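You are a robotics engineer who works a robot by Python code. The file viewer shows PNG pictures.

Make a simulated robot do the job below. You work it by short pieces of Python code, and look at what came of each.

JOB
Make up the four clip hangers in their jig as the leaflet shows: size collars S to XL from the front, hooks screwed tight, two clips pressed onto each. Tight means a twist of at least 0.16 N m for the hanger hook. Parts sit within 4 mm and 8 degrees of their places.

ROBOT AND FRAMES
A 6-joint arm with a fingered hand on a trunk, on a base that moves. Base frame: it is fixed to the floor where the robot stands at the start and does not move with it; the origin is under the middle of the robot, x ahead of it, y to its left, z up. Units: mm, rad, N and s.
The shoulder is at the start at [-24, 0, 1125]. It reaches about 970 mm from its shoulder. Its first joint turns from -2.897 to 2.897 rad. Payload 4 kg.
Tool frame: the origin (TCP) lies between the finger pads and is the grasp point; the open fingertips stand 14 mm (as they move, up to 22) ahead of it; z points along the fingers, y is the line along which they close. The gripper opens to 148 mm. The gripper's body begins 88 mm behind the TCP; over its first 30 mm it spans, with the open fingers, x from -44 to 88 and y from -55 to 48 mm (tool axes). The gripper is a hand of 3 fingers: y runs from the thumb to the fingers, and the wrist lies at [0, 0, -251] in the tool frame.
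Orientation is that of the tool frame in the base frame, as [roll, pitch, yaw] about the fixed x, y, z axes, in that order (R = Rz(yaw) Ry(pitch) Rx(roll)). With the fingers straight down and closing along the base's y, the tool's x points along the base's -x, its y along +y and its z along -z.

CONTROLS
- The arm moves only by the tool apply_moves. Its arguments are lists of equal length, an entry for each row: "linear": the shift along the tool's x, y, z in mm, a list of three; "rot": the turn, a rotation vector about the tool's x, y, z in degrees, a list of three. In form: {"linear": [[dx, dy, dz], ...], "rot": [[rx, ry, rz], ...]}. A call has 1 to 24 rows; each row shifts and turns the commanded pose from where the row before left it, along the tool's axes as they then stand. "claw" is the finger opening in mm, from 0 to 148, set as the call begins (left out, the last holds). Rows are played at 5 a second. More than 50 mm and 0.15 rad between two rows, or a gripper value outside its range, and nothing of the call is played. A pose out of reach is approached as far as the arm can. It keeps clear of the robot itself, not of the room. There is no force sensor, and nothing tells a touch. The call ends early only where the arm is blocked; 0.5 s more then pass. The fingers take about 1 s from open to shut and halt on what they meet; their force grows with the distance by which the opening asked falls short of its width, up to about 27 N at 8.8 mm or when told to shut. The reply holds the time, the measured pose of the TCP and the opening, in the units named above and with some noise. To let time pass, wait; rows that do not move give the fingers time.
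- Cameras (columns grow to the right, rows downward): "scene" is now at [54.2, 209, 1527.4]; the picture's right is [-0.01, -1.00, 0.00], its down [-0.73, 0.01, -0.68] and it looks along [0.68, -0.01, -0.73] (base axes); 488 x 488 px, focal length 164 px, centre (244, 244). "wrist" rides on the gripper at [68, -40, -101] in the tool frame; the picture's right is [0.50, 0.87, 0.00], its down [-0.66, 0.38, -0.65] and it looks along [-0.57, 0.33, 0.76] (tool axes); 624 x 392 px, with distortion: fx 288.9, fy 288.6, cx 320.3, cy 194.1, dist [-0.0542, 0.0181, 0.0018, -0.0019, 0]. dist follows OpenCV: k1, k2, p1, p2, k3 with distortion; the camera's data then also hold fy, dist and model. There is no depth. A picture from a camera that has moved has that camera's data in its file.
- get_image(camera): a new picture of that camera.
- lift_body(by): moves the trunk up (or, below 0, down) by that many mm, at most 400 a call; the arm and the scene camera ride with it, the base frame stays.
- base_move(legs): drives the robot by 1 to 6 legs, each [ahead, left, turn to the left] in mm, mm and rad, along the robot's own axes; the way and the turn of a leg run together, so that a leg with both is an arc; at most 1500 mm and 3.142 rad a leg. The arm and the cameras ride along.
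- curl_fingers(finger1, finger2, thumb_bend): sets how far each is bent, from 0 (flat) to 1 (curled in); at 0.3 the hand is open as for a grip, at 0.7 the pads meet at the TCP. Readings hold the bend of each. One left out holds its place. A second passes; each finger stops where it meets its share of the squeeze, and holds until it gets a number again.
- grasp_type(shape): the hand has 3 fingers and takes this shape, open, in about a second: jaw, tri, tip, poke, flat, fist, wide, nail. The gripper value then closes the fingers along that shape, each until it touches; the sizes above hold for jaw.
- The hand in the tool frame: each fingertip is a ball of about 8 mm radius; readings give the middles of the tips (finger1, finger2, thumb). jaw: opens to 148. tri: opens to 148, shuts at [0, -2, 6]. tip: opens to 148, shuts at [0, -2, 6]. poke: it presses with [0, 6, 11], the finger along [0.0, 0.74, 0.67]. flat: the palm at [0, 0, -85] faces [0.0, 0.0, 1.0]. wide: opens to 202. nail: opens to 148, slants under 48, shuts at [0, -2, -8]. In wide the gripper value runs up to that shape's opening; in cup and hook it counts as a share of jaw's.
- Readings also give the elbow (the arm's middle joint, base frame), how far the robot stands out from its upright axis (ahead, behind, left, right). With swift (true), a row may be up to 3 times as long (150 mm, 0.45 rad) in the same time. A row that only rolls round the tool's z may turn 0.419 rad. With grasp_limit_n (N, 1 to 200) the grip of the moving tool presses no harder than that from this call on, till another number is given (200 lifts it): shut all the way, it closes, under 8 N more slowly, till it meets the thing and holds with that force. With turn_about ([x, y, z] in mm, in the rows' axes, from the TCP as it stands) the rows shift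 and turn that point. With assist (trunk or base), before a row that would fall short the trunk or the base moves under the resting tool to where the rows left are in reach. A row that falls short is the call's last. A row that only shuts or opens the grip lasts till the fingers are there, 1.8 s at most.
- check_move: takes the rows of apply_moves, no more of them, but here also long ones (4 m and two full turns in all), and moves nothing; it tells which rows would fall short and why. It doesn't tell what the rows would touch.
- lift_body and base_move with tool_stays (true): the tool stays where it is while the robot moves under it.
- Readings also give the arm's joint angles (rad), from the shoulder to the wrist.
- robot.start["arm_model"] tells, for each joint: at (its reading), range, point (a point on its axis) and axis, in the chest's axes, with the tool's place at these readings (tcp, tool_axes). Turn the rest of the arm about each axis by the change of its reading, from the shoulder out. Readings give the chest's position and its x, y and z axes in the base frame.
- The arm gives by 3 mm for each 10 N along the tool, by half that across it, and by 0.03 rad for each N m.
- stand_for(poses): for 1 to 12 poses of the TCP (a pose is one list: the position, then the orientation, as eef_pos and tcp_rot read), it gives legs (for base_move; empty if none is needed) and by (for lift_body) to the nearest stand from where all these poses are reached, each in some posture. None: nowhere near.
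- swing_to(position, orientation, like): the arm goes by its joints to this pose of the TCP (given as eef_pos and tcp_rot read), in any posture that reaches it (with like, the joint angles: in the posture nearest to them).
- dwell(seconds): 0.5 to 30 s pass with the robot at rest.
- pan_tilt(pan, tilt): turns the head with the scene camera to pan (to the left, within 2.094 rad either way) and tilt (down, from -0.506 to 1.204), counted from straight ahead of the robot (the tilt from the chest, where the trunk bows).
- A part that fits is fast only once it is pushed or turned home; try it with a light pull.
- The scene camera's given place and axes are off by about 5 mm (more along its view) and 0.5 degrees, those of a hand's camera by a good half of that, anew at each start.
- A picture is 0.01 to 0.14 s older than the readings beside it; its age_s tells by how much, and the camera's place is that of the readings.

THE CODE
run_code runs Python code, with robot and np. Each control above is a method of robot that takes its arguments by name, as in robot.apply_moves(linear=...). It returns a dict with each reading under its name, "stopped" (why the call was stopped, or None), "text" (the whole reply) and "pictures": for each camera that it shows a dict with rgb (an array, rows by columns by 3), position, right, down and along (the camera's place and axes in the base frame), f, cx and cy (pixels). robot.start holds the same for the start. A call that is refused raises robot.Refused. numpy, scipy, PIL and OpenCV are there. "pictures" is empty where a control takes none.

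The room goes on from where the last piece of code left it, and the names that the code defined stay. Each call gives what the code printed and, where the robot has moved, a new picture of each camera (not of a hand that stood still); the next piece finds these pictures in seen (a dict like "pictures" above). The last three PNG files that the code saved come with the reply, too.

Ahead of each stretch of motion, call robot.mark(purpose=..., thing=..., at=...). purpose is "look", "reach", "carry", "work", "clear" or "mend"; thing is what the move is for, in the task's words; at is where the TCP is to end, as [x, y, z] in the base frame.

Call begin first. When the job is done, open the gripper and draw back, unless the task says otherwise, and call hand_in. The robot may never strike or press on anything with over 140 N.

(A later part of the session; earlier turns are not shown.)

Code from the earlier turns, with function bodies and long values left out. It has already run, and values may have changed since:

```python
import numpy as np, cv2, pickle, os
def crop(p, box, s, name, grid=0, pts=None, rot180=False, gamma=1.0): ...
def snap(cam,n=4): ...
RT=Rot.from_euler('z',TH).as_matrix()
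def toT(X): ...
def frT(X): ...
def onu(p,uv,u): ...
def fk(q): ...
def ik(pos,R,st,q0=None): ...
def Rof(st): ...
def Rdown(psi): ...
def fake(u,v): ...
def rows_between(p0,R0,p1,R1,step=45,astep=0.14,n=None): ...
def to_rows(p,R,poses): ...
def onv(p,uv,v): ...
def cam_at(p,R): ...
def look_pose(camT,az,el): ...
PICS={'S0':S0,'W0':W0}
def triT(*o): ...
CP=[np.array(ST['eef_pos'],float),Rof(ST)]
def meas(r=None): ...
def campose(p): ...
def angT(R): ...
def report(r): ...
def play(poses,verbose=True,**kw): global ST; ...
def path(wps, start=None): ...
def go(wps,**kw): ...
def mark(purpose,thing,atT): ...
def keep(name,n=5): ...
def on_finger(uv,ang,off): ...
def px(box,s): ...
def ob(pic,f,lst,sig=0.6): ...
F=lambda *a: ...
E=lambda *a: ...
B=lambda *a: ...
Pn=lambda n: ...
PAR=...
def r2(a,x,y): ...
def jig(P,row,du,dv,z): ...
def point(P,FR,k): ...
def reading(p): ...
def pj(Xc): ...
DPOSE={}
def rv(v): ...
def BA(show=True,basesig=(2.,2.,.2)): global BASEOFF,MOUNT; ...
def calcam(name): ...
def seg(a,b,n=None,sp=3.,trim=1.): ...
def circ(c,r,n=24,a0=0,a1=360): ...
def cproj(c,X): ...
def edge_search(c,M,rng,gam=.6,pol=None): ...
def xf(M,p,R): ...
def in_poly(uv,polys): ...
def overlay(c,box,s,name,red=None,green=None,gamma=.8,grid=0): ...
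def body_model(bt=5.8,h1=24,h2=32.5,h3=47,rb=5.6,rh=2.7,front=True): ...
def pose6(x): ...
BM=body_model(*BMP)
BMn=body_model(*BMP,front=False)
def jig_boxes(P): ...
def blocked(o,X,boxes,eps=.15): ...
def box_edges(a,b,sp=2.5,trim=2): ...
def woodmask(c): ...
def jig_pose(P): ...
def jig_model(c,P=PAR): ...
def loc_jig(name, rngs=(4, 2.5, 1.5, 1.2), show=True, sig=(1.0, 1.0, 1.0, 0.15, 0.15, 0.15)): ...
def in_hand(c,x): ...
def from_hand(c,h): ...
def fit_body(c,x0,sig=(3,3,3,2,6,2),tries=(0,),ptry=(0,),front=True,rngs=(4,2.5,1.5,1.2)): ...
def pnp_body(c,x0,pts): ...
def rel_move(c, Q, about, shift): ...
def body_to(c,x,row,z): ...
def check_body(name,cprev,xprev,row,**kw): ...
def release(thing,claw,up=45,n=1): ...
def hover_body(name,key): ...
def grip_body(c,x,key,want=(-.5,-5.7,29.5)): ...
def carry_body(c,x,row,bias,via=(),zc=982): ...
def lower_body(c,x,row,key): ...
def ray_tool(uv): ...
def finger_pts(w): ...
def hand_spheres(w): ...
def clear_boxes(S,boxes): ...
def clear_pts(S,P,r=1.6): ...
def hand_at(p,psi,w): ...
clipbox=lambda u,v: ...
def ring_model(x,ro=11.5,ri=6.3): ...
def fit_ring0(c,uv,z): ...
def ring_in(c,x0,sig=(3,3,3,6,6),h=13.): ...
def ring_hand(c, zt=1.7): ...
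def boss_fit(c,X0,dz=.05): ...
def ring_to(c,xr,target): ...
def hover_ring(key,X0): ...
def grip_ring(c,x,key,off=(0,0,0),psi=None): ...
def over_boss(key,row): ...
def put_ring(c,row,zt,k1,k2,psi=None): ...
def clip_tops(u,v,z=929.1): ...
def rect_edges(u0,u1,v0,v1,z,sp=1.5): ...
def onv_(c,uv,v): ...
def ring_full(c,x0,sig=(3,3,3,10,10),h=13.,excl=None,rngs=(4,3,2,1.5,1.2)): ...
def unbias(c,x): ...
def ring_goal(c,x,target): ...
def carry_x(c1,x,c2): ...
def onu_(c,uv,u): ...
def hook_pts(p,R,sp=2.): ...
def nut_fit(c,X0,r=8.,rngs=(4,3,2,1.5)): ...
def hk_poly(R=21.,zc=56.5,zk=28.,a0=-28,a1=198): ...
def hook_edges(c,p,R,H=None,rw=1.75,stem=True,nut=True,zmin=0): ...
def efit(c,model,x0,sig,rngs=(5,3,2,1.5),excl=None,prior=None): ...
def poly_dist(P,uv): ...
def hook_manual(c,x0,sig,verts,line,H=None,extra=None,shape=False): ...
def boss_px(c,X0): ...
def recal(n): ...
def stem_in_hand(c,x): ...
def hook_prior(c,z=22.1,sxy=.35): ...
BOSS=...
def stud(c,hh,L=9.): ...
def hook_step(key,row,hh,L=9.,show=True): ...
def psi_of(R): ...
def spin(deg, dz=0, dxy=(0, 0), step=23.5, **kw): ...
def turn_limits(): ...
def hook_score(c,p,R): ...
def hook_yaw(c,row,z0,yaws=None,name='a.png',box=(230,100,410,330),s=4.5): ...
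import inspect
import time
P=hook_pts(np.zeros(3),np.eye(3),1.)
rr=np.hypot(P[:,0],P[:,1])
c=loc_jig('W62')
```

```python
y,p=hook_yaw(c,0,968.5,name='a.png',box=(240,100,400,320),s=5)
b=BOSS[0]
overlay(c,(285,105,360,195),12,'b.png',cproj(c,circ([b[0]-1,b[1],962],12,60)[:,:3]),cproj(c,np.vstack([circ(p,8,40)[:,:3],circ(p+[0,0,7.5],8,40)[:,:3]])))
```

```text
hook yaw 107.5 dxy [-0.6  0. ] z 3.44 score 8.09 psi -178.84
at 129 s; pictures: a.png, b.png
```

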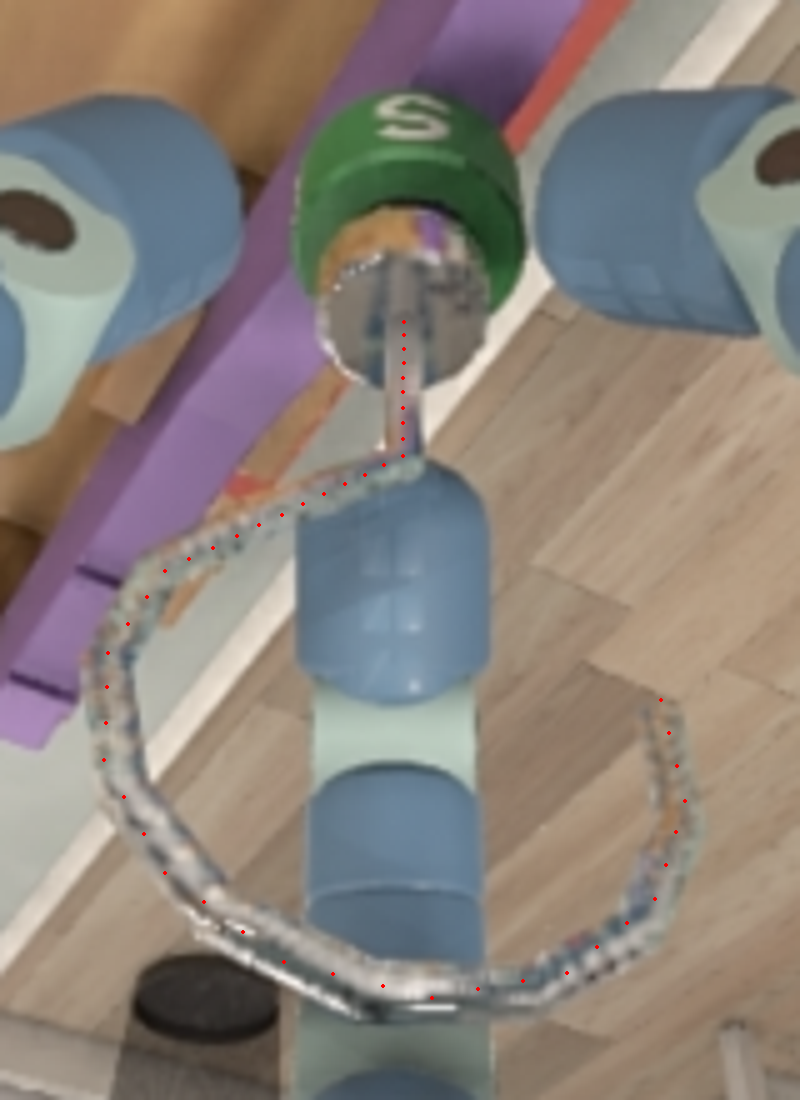

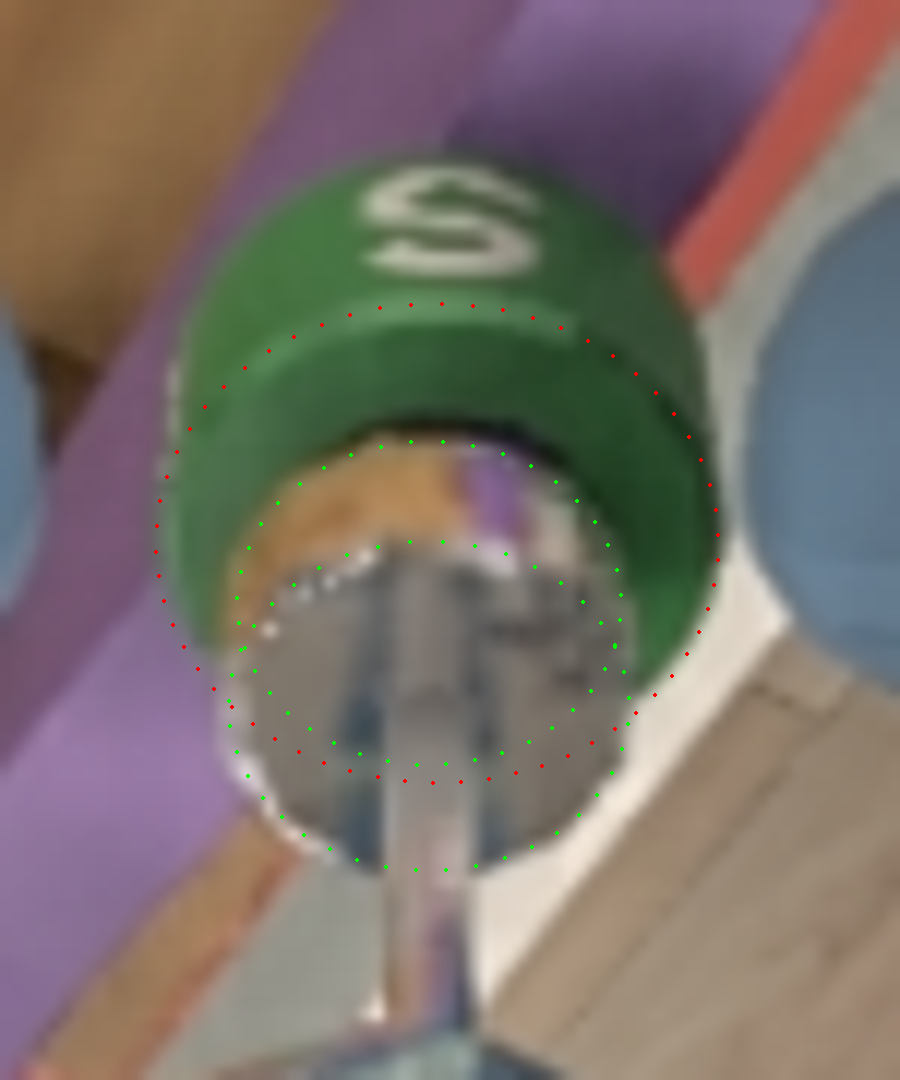

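```python
mark('work','screw in the hook of the S hanger',[554.8,-19.1,977])
p=toT(CP[0])+[-1.2,0.3,-7.3]
go([(p,CP[1],4)],claw=24,verbose=False)
go([(p,CP[1],10,2)],claw=0,grasp_limit_n=12)
keep('W63'); c=loc_jig('W63'); print(c['tp'])
y,pp=hook_yaw(c,0,966.4,yaws=np.arange(90,125,3),name='a.png',box=(240,100,400,340),s=4.5)
```

```text
t=130.5 cmd [557.2 -20.  977. ] [-178.7, 0.0, 0.0] | eef [554.9 -19.6 977.9] [-178.85, -0.09, 0.11]
   w 14.0 tips [[11.1, 6.6, 5.7], [-12.5, 7.3, 6.3], [0.3, -13.9, 5.5]] q [-0.218, -0.009, 0.0, 2.424, -0.049, 0.599, -2.904] stopped None
W63 dpose [-0.54, 0.39, -0.54, 0.05, -0.23, -0.1] [0.08, 0.1, 0.18, 0.07, 0.07, 0.03] 173 0.24
[554.7 -19.2 976.4]
hook yaw 101.9 dxy [-0.5  0.2] z 4.22 score 8.77 psi -178.91
at 130 s; pictures: scene, wrist, a.png
```

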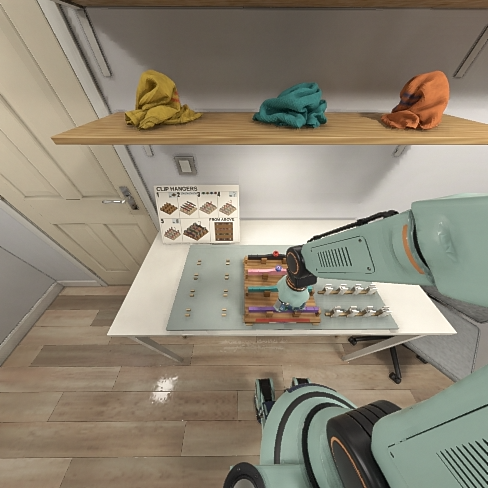

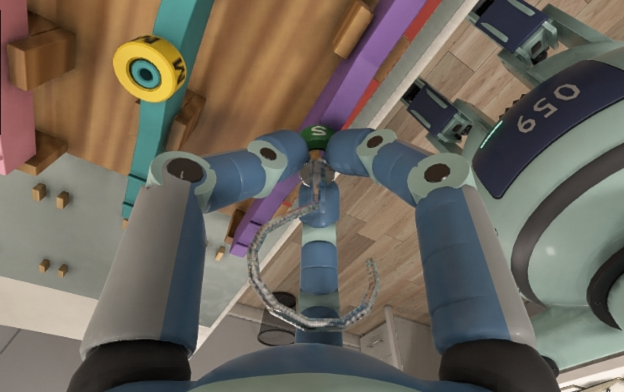

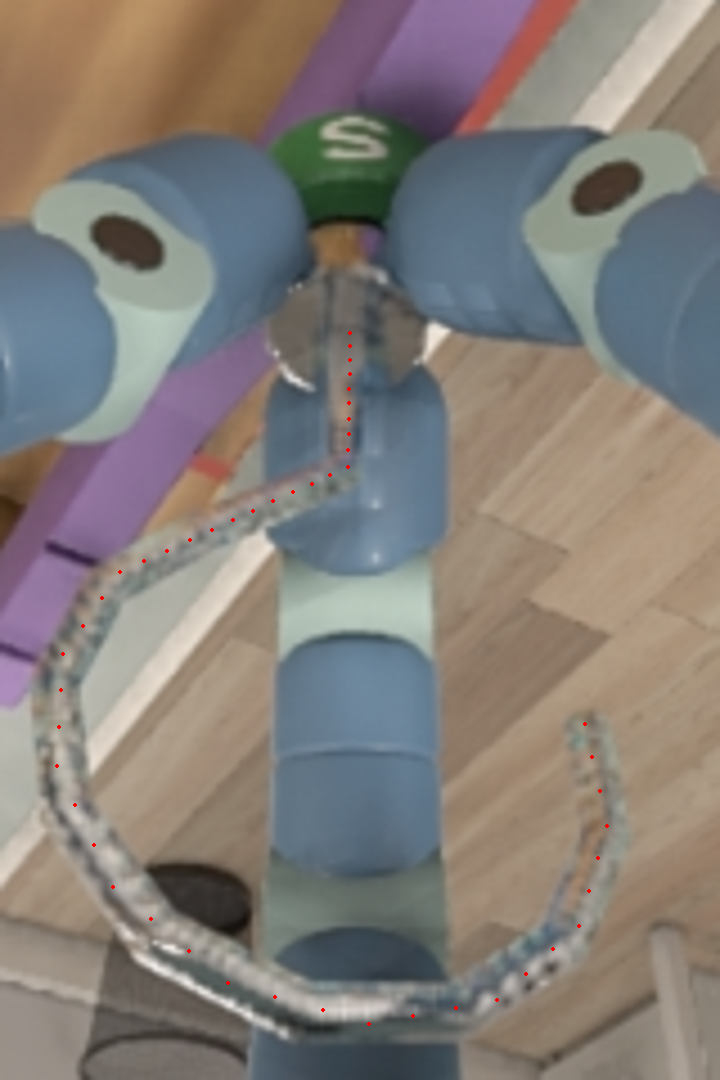

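```python
spin(329,dz=-0.6)
print(turn_limits())
keep('W64'); c=loc_jig('W64'); print(c['tp'])
y,pp=hook_yaw(c,0,966,name='a.png',box=(240,100,400,340),s=4.5)
```

```text
t=133.8 cmd [557.2 -20.  976.4] [-147.7, 0.0, 0.0] | eef [555.1 -19.6 977.8] [-147.97, -0.25, -0.09]
   w 12.9 tips [[11.2, 6.8, 5.0], [-12.8, 7.4, 6.0], [0.3, -13.9, 5.5]] q [-0.22, -0.007, 0.0, 2.423, -0.054, 0.6, 2.845] stopped None
["joints allow a turn about the tool's z of: [0.175, -5.76]"]
W64 dpose [-0.09, -0.16, 0.08, 0.1, 0.17, -0.03] [0.11, 0.11, 0.13, 0.09, 0.09, 0.04] 150 0.27
[555.3 -19.8 977.5]
hook yaw 138.5 dxy [-1.3  0.6] z 3.89 score 8.37 psi -147.94
at 134 s; pictures: scene, wrist, a.png
```

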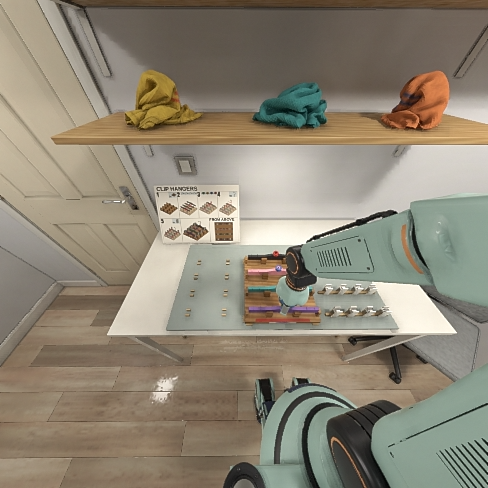

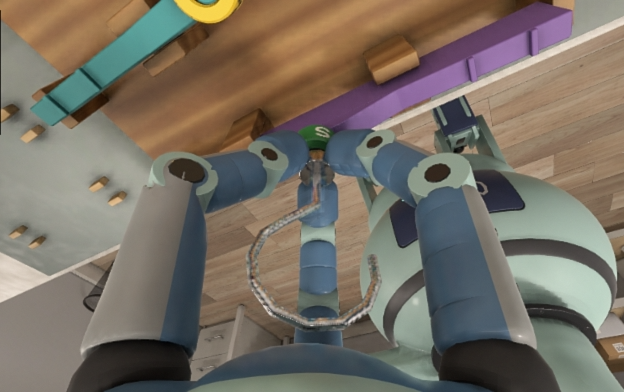

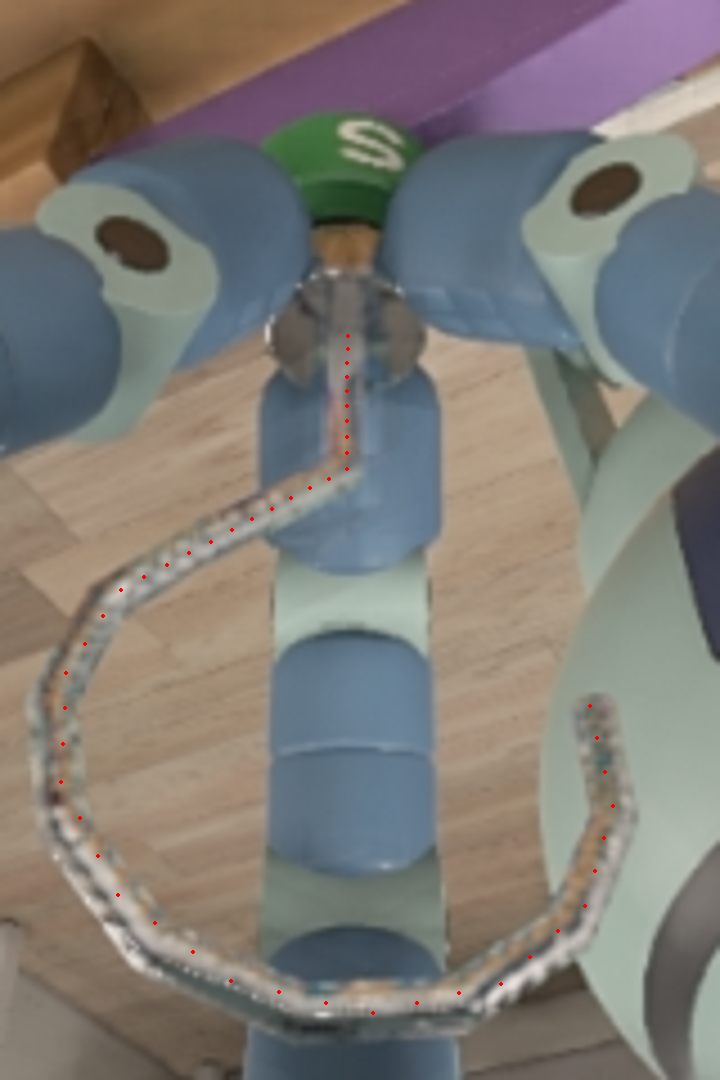

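```python
print(BM.shape,BMn.shape); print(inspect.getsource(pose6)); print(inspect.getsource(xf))
print(np.round(BM[:,:3].min(0),1),np.round(BM[:,:3].max(0),1))
for k in ['W59','W60','W61','W62','W63','W64']:
    c=calcam(k) if k in DPOSE else loc_jig(k)
    j=jig(PAR,0,0,0,914.9)
    x0=[j[0],j[1],914.9,0,0,0]
    print(k,np.round(c['position'],1))
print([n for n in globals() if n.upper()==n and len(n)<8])
```

```text
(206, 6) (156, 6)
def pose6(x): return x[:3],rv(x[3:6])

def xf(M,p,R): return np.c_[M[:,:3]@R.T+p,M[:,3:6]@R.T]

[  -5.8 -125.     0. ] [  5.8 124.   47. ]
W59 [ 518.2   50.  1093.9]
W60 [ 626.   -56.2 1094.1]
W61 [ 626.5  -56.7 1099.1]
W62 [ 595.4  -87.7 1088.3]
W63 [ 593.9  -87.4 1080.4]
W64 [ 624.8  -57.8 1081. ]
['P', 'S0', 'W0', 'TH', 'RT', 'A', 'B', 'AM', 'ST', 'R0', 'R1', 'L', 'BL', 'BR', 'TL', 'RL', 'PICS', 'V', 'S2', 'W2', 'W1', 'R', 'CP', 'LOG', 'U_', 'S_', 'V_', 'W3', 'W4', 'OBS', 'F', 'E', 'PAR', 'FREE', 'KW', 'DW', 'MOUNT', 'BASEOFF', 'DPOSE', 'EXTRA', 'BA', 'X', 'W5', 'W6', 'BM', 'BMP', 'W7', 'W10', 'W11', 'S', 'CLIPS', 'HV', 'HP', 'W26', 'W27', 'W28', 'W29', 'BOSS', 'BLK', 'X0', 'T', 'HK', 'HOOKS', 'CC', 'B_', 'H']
at 134 s; pictures: none, as the robot has not moved
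```

```python
print(np.unique(np.round(BM[:,[0,2]],1),axis=0)[:60].tolist())
def fit_body2(c,row,show=None,tries=(0,-3,3),z0=914.9,sig=(3,3,3,2,6,2)):
    # body pose whichever face is seen; returns base centre, tilt and boss top
    j=jig(PAR,row,0,0,z0); j=np.array(j,float).ravel(); back=c['position'][0]>j[0]
    M=BM.copy()
    if back: M[:,[0,3]]*=-1
    best=None
    for t in tries:
        x=np.array([j[0],BOSS[row][1],z0,0,t,-.25]); x[0]-=np.radians(t)*8
        x,i=efit(c,lambda x:xf(M,*pose6(x)),x,sig,rngs=(3,2,1.5,1.2))
        q,nrm,ok,g=edge_search(c,xf(M,*pose6(x)),1.2); e=np.abs(((cproj(c,xf(M,*pose6(x))[:,:3])-q)*nrm).sum(1)); sc=(ok&(e<.5)).sum()
        if best is None or sc>best[0]: best=(sc,x,i)
    sc,x,i=best; top=x[:3]+rv(x[3:])@[0,0,48.1]
    print('body',np.round(x,2).tolist(),i['sd'],'score',sc,'boss top',np.round(top,2))
    if show: overlay(c,(0,0,624,260),2.4,show,cproj(c,xf(M,*pose6(x))[:,:3]))
    return x,top
for k,sh in [('W60','a.png'),('W61',None),('W62','b.png'),('W63',None),('W64','c.png')]:
    print(k,end=' '); fit_body2(calcam(k),0,sh)
```

```text
[[-5.8, 0.0], [-5.8, 24.3], [-5.8, 24.6], [-5.8, 25.9], [-5.8, 27.2], [-5.8, 28.4], [-5.8, 29.7], [-5.8, 31.0], [-5.8, 32.3], [-5.0, 47.0], [-4.8, 24.3], [-4.8, 47.0], [-4.3, 47.0], [-3.5, 47.0], [-3.4, 24.3], [-2.5, 47.0], [-2.4, 47.0], [-2.2, 47.0], [-2.1, 24.3], [-1.7, 47.0], [-1.3, 47.0], [-0.9, 47.0], [-0.7, 24.3], [-0.0, 47.0], [0.7, 24.3], [0.9, 47.0], [1.3, 47.0], [1.7, 47.0], [2.1, 24.3], [2.2, 47.0], [2.4, 47.0], [2.5, 47.0], [3.4, 24.3], [3.5, 47.0], [4.3, 47.0], [4.8, 24.3], [4.8, 47.0], [5.0, 47.0], [5.8, 24.3], [5.8, 24.6], [5.8, 25.9], [5.8, 27.2], [5.8, 28.4], [5.8, 29.7], [5.8, 31.0], [5.8, 32.3]]
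W60 body [555.28, -19.53, 915.94, 0.05, -1.05, -0.54] [0.3, 0.13, 0.76, 0.39, 0.18, 0.17] score 103 boss top [554.4 -19.6 964. ]
W61 body [553.83, -19.37, 912.89, -1.48, -0.25, -0.01] [0.3, 0.17, 0.79, 0.42, 0.21, 0.17] score 64 boss top [553.6 -18.1 961. ]
W62 body [555.48, -18.88, 915.8, 1.69, -0.9, -0.79] [0.15, 0.54, 0.65, 0.49, 0.18, 0.14] score 98 boss top [554.7 -20.3 963.9]
W63 body [555.54, -18.77, 915.69, 1.69, -0.75, -1.11] [0.15, 0.52, 0.63, 0.5, 0.18, 0.14] score 87 boss top [554.9 -20.2 963.8]
W64 body [554.53, -19.78, 915.13, -1.22, -1.09, -0.69] [0.28, 0.09, 0.6, 0.33, 0.17, 0.17] score 84 boss top [553.6 -18.8 963.2]
at 134 s; pictures: a.png, b.png, c.png
```

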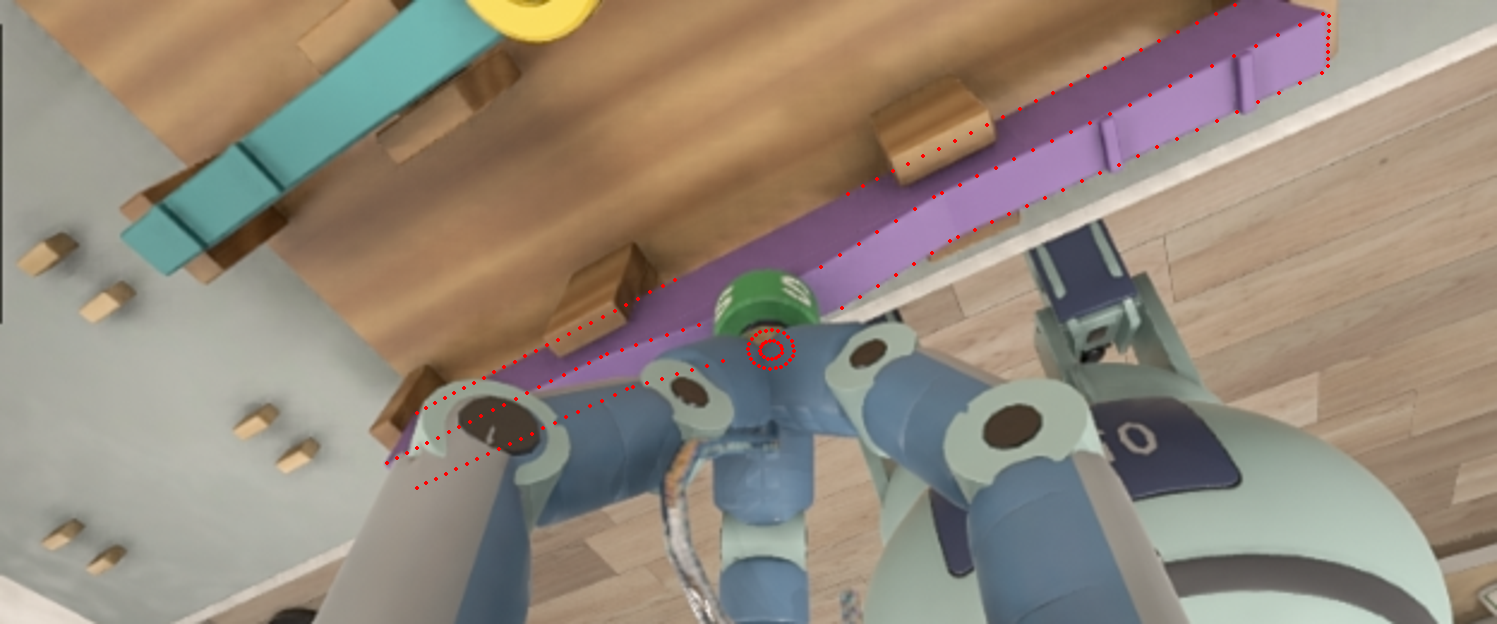

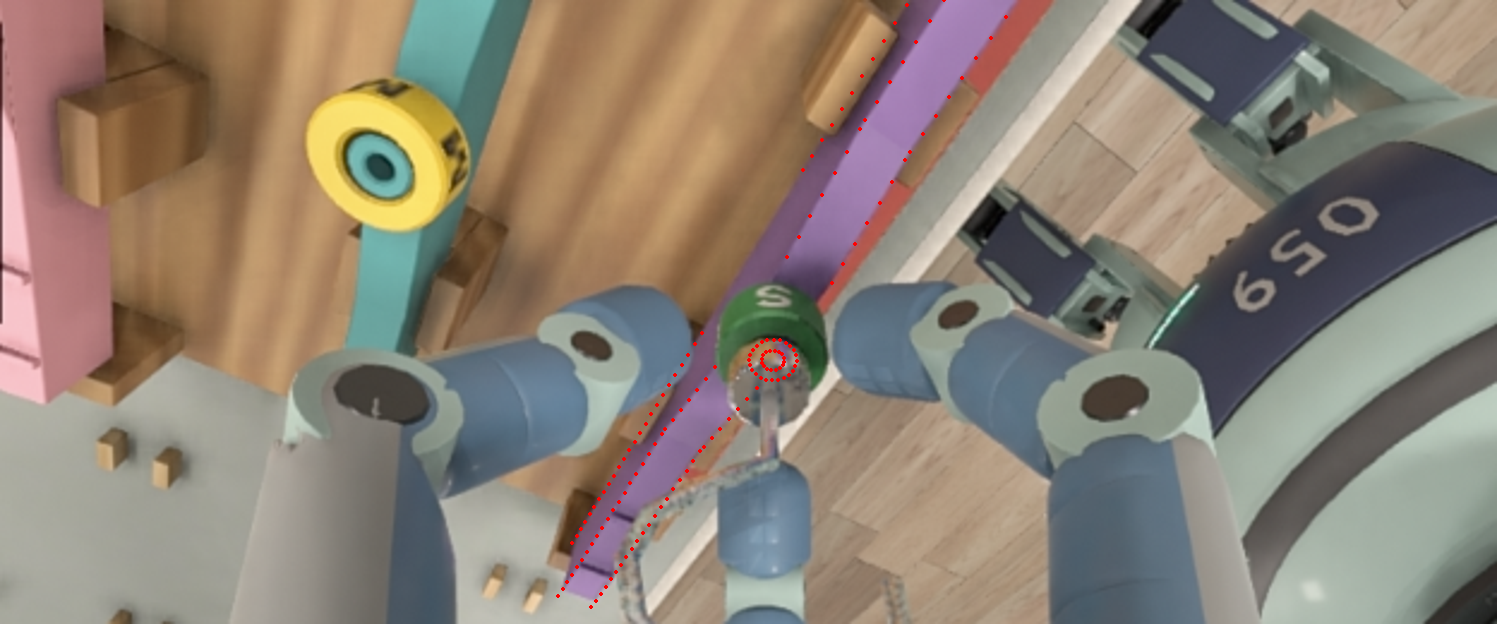

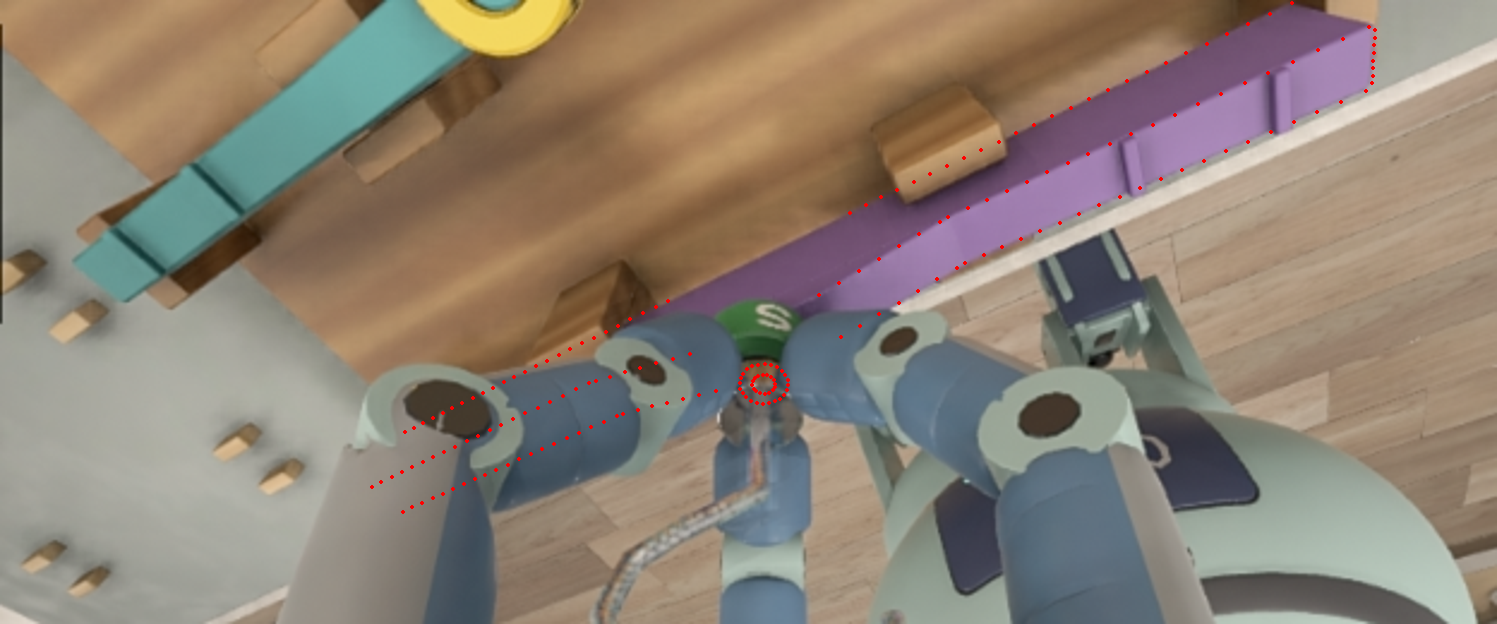

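```python
c=calcam('W61')
for z0 in (915.5,918,920.5):
    for t in (-3,-6,-9):
        print(z0,t,end=' '); fit_body2(c,0,None,tries=(t,),z0=z0)
crop(calcam('W60'),(330,0,570,130),6,'a.png',gamma=.7)
crop(calcam('W61'),(330,0,570,130),6,'b.png',gamma=.7)
```

```text
915.5 -3 body [554.02, -20.81, 912.68, -1.75, -7.14, 0.2] [0.33, 0.39, 0.92, 0.44, 0.24, 0.21] score 107 boss top [548.  -19.4 960.4]
915.5 -6 body [555.15, -21.34, 915.85, -1.26, -6.67, -0.03] [0.25, 0.12, 0.67, 0.36, 0.17, 0.18] score 113 boss top [549.6 -20.3 963.6]
915.5 -9 body [555.67, -21.12, 917.18, -0.59, -6.59, -0.34] [0.26, 0.12, 0.71, 0.37, 0.19, 0.18] score 114 boss top [550.1 -20.6 965. ]
918 -3 body [555.6, -19.62, 917.02, -0.91, -6.56, -0.19] [0.26, 0.13, 0.69, 0.36, 0.18, 0.18] score 109 boss top [550.1 -18.9 964.8]
918 -6 body [555.43, -19.92, 916.58, -0.85, -6.61, -0.23] [0.27, 0.16, 0.73, 0.36, 0.19, 0.18] score 113 boss top [549.9 -19.2 964.4]
918 -9 body [555.6, -19.63, 917.0, -0.92, -6.58, -0.19] [0.25, 0.13, 0.67, 0.35, 0.18, 0.17] score 110 boss top [550.1 -18.9 964.8]
920.5 -3 body [555.61, -19.62, 917.04, -0.89, -6.54, -0.21] [0.25, 0.13, 0.66, 0.35, 0.18, 0.17] score 108 boss top [550.1 -18.9 964.8]
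920.5 -6 body [555.68, -19.59, 917.23, -0.8, -6.55, -0.24] [0.25, 0.13, 0.67, 0.35, 0.18, 0.17] score 107 boss top [550.2 -18.9 965. ]
920.5 -9 body [557.25, -18.49, 921.6, 0.82, -6.28, -0.91] [0.25, 0.11, 0.67, 0.34, 0.19, 0.16] score 90 boss top [552.  -19.1 969.4]
at 134 s; pictures: a.png, b.png
```

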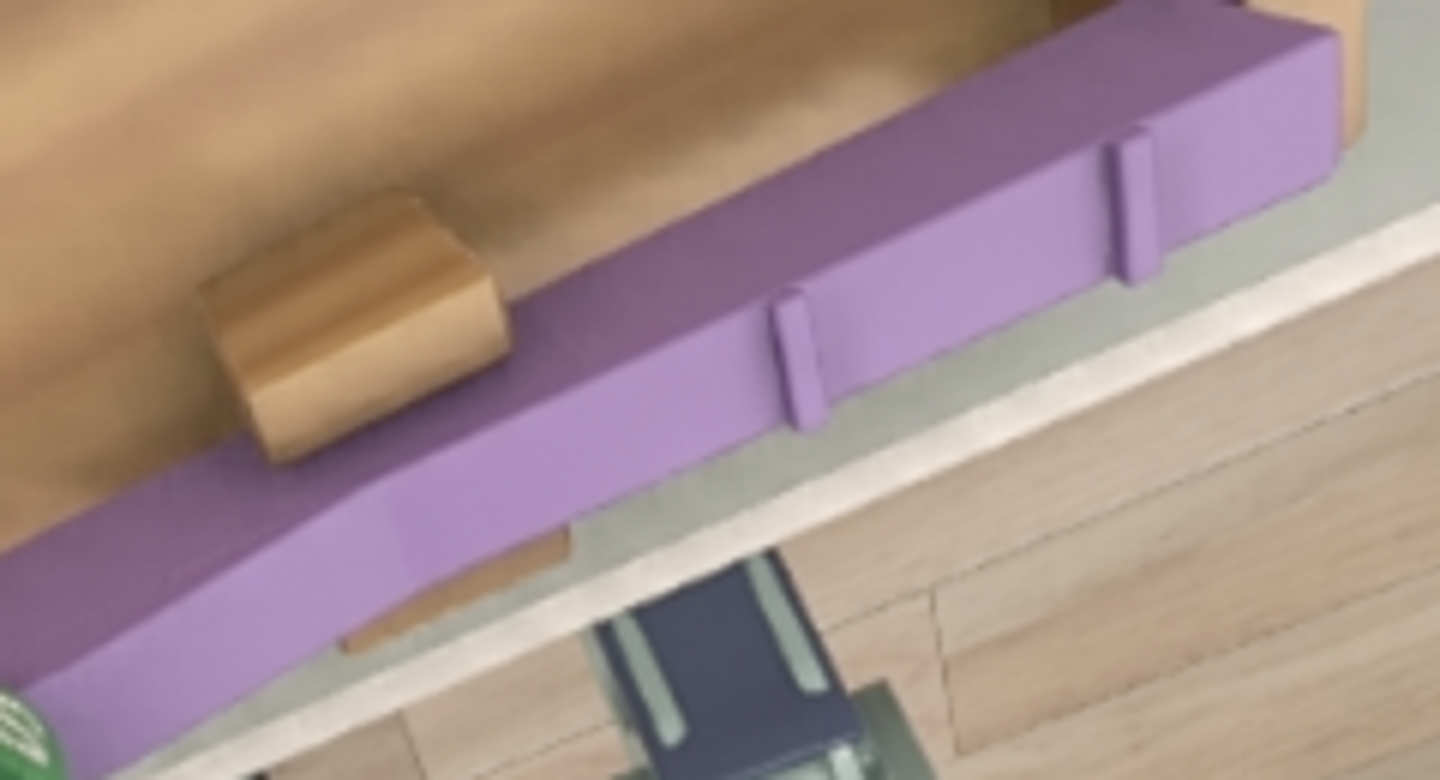

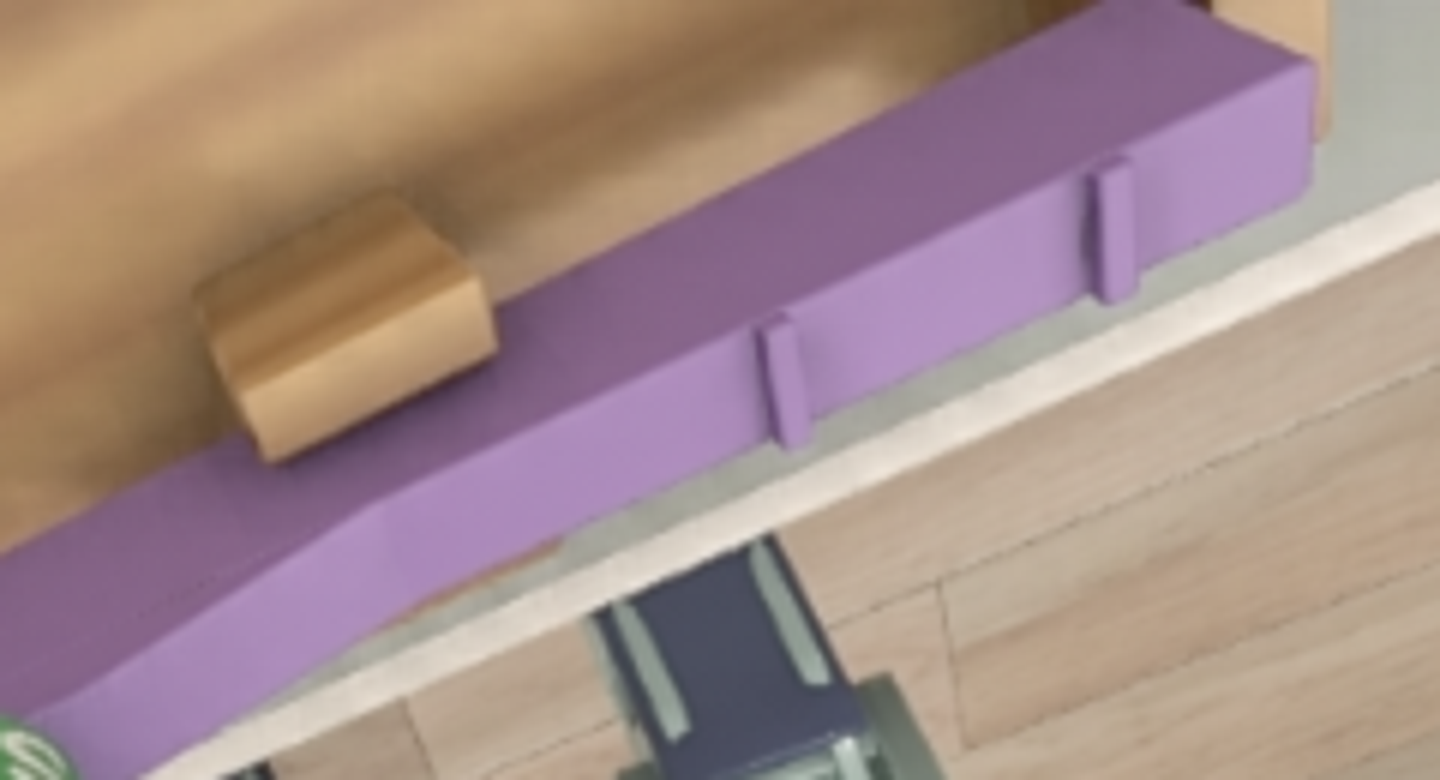

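```python
mark('work','light pull on the hook of the S hanger',[555.2,-19.6,982])
p=toT(CP[0])
go([(p+[0,0,6],CP[1],3)])
keep('W65'); c=loc_jig('W65'); print(c['tp'])
for z0 in (915.5,920): fit_body2(c,0,None,tries=(0,-3),z0=z0)
crop(calcam('W64'),(230,0,590,200),4,'a.png',gamma=.7)
crop(calcam('W65'),(230,0,590,200),4,'b.png',gamma=.7)
```

```text
t=134.7 cmd [557.2 -20.  982.4] [-147.7, 0.0, 0.0] | eef [554.8 -21.  983.9] [-147.74, -0.19, -0.19]
   w 12.8 tips [[10.0, 7.4, 4.8], [-14.0, 6.0, 5.9], [0.0, -13.9, 6.1]] q [-0.222, -0.023, 0.0, 2.416, -0.054, 0.623, 2.841] stopped None
W65 dpose [-0.44, 0.44, 0.27, 0.08, 0.15, -0.03] [0.12, 0.12, 0.13, 0.08, 0.09, 0.04] 162 0.28
[555.  -19.7 983.8]
body [554.49, -19.39, 914.43, -0.59, -3.25, -0.11] [0.3, 0.12, 0.73, 0.41, 0.24, 0.2] score 45 boss top [551.8 -18.9 962.5]
body [552.59, -20.52, 911.06, -4.84, -5.42, 2.16] [0.41, 0.17, 0.86, 0.57, 0.28, 0.32] score 40 boss top [548.  -16.6 958.8]
at 135 s; pictures: scene, wrist, a.png, b.png
```

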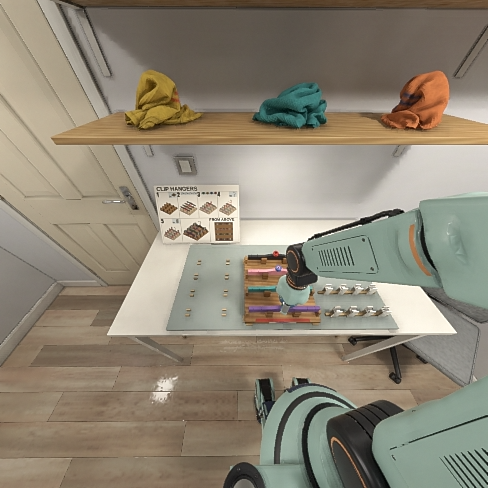

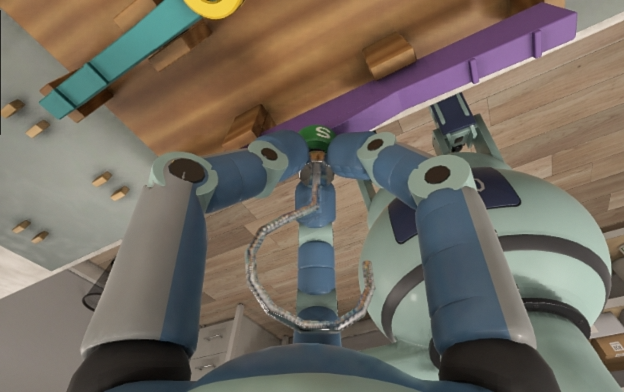

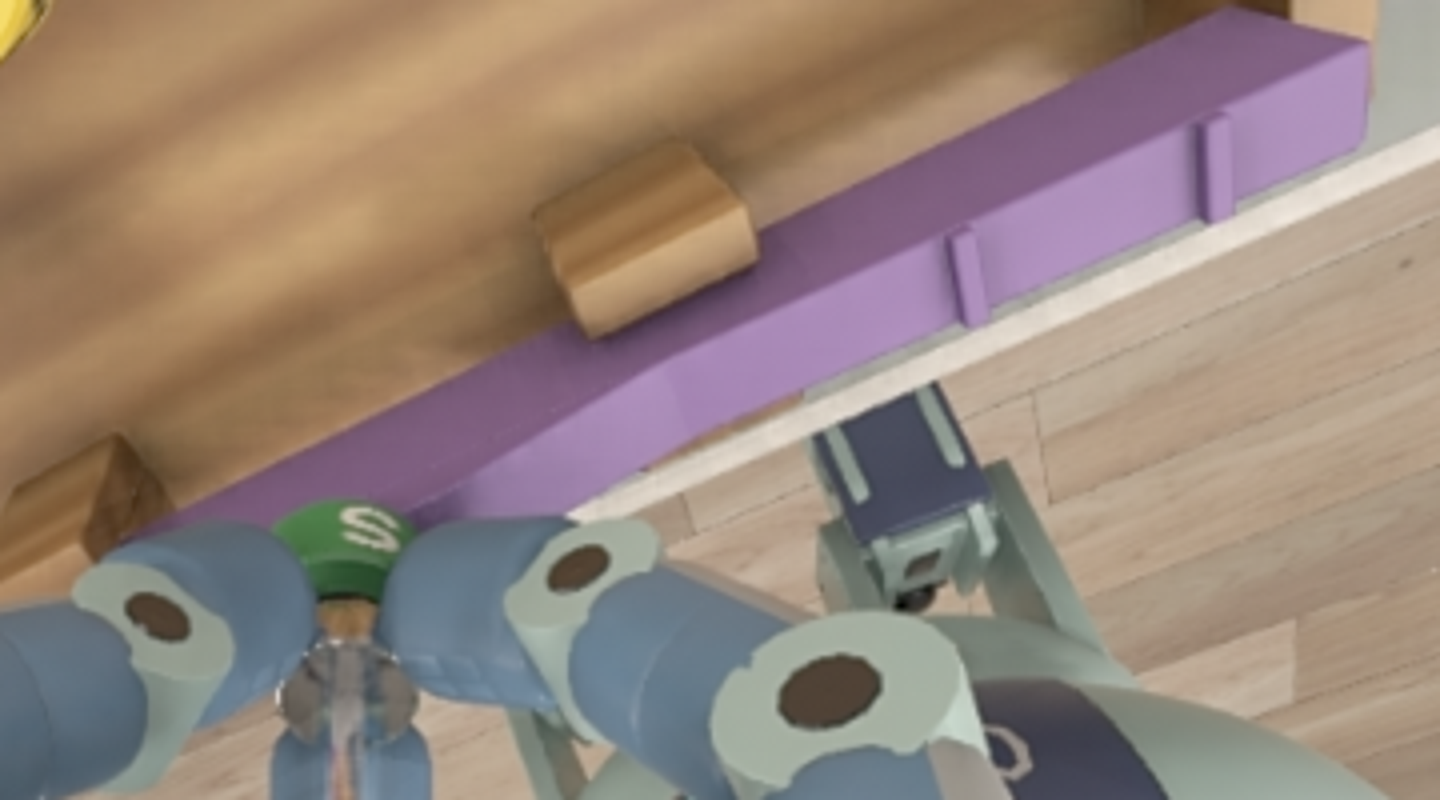

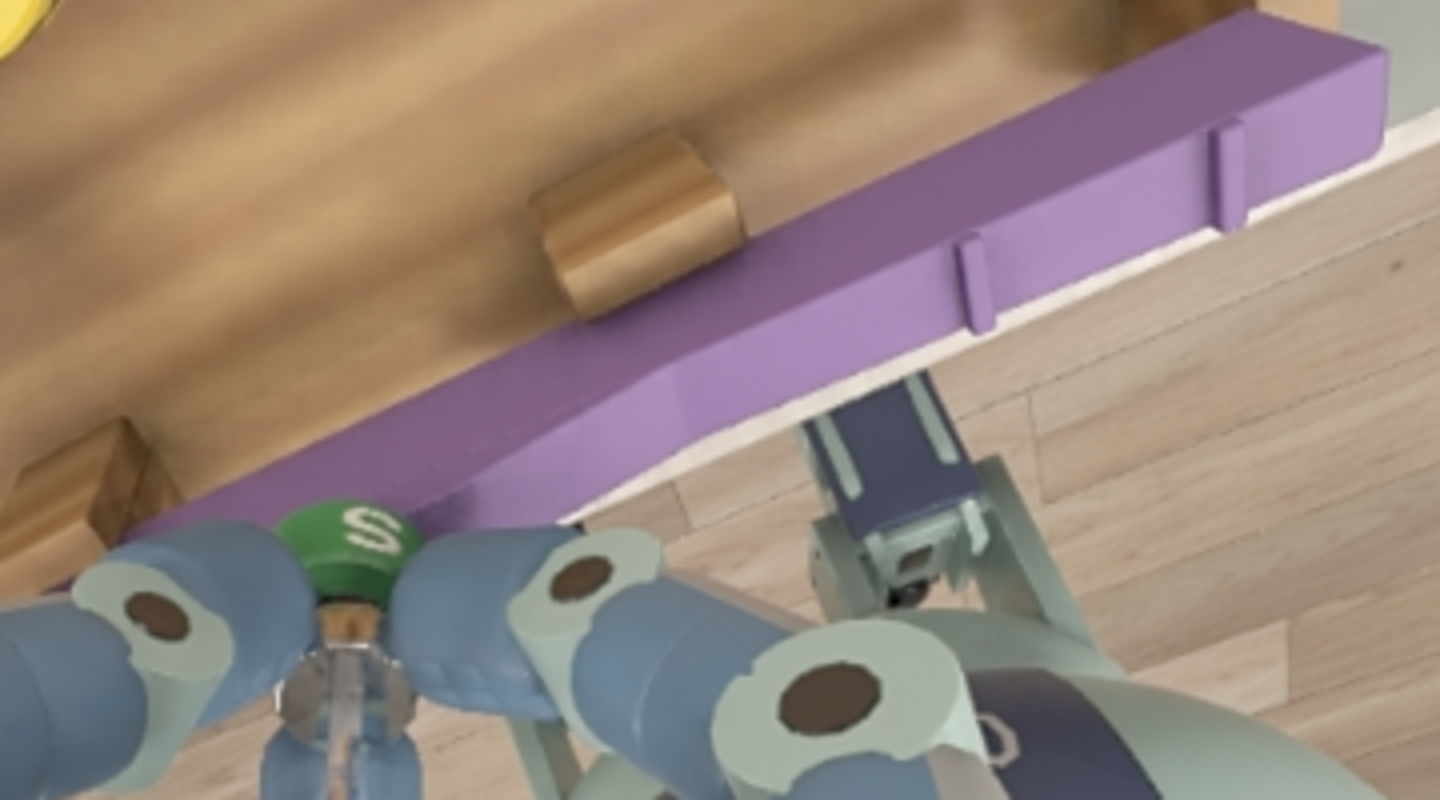

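```python
def spin_rows(deg,dz=0,dxy=(0,0),step=23.6,pre=0,start=None):
    n=int(np.ceil(abs(deg)/step)); p,R=CP if start is None else start
    return [(p.copy(),R.copy())]*pre+[(p+frT([dxy[0],dxy[1],dz])*k/n,R@rv([0,0,deg*k/n])) for k in range(1,n+1)]
def unwind(deg=329,w=26,dz=0,dxy=(0,0),verbose=False): return play(spin_rows(-deg,dz,dxy,pre=1),claw=w,verbose=verbose)
def stroke(deg=329,dz=0,F=12,pre=2,verbose=True): return play(spin_rows(deg,dz,pre=pre),claw=0,grasp_limit_n=F,verbose=verbose)
mark('work','screw in the hook of the S hanger',[555,-19.3,976])
go([(toT(CP[0])+[0,0,-6],CP[1],3)],verbose=False)
unwind(verbose=True)
keep('W66'); c=loc_jig('W66'); print(c['tp'])
y,pp=hook_yaw(c,0,966,yaws=np.arange(120,160,3),name='a.png',box=(240,100,400,340),s=4.5)
overlay(c,(285,105,360,195),12,'b.png',cproj(c,circ([b[0]-1,b[1],962],12,60)[:,:3]),cproj(c,np.vstack([circ(pp,8.3,40)[:,:3],circ(pp+[0,0,7.5],8.3,40)[:,:3]])))
```

```text
t=139.8 cmd [557.2 -20.  976.4] [-178.7, 0.0, 0.0] | eef [554.  -19.7 977.6] [-178.73, -0.26, -0.01]
   w 26.9 tips [[17.7, 11.2, 5.4], [-17.4, 10.6, 5.6], [-0.4, -20.8, 5.6]] q [-0.22, -0.009, 0.0, 2.423, -0.049, 0.602, -2.904] stopped None
W66 dpose [-1.06, 1.01, 0.26, 0.03, -0.28, 0.04] [0.08, 0.1, 0.2, 0.07, 0.06, 0.03] 175 0.26
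[554.4 -19.  976.9]
hook yaw 135.1 dxy [-1.2  0.4] z 3.12 score 9.08 psi -178.77
at 140 s; pictures: scene, wrist, a.png, b.png
```

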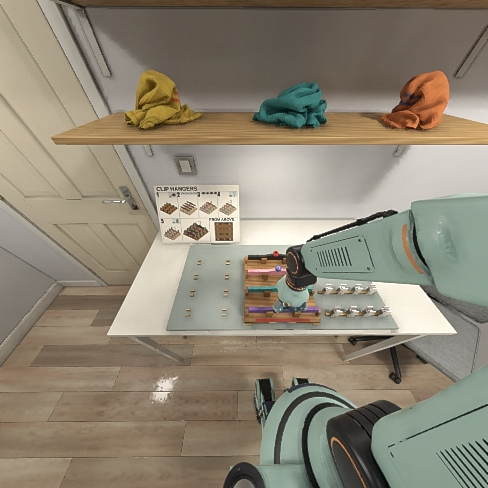

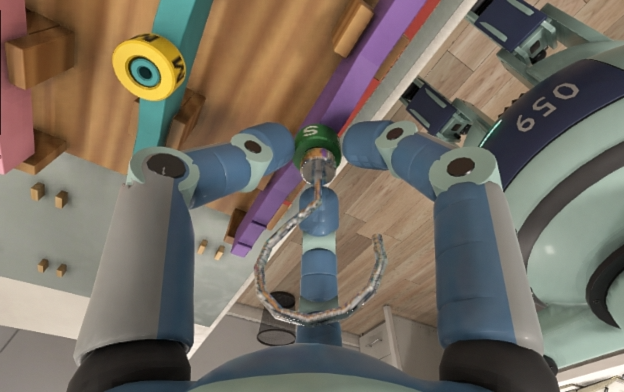

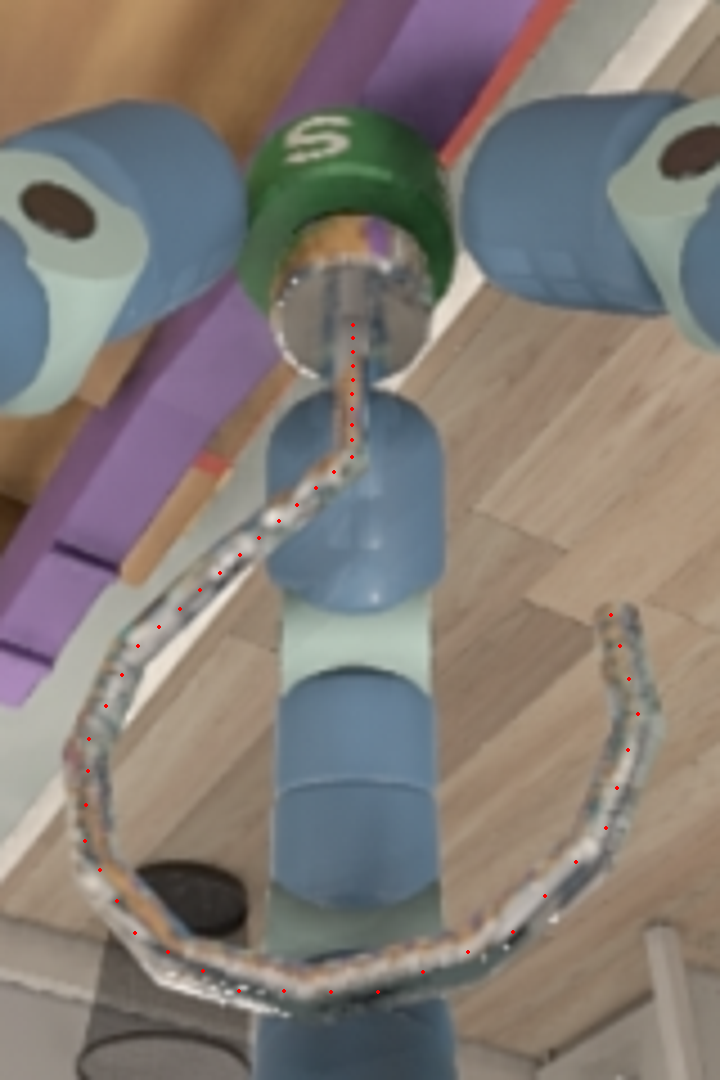

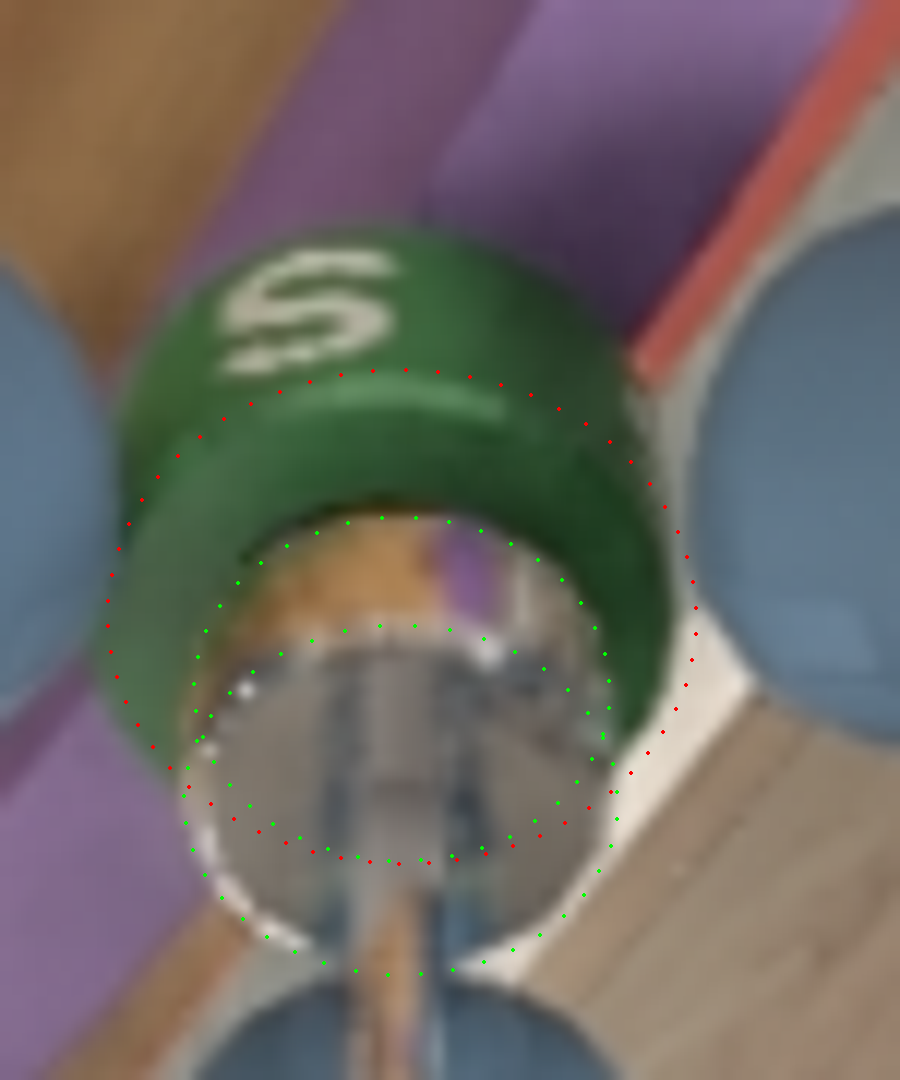

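```python
NW=[66]
def nk():
    NW[0]+=1; k='W%d'%NW[0]; keep(k); return k
def hook_check(row,z0,exp=None,name='a.png',rng=40,**kw):
    k=nk(); c=loc_jig(k,show=False); print(k,'tcp',np.round(c['tp'],1),end=' ')
    y,pp=hook_yaw(c,row,z0,yaws=None if exp is None else np.arange(exp-rng,exp+rng,3),name=name,box=(230,100,410,350),s=4)
    return y,pp,c
stroke(dz=-0.3)
y,pp,c=hook_check(0,965.5,name='a.png')
print('expected',(135.1+31+180)%360-180)
unwind()
y,pp,c=hook_check(0,965.5,name='b.png')
```

```text
t=143.9 cmd [557.2 -20.  976.1] [-147.7, 0.0, 0.0] | eef [554.4 -19.8 977.1] [-147.91, 0.05, 0.1]
   w 12.1 tips [[11.7, 8.0, 4.8], [-12.0, 6.1, 5.9], [0.5, -13.0, 5.9]] q [-0.218, -0.009, 0.0, 2.424, -0.047, 0.595, 2.838] stopped None
W67 tcp [555.  -19.1 977.5] hook yaw 177.3 dxy [-0.3 -1. ] z 3.18 score 7.2 psi -148.04
expected 166.10000000000002
W68 tcp [554.3 -18.7 976.7] hook yaw 173.4 dxy [-0.  -1.4] z 2.3 score 8.71 psi -178.61
at 148 s; pictures: scene, wrist, a.png, b.png
```

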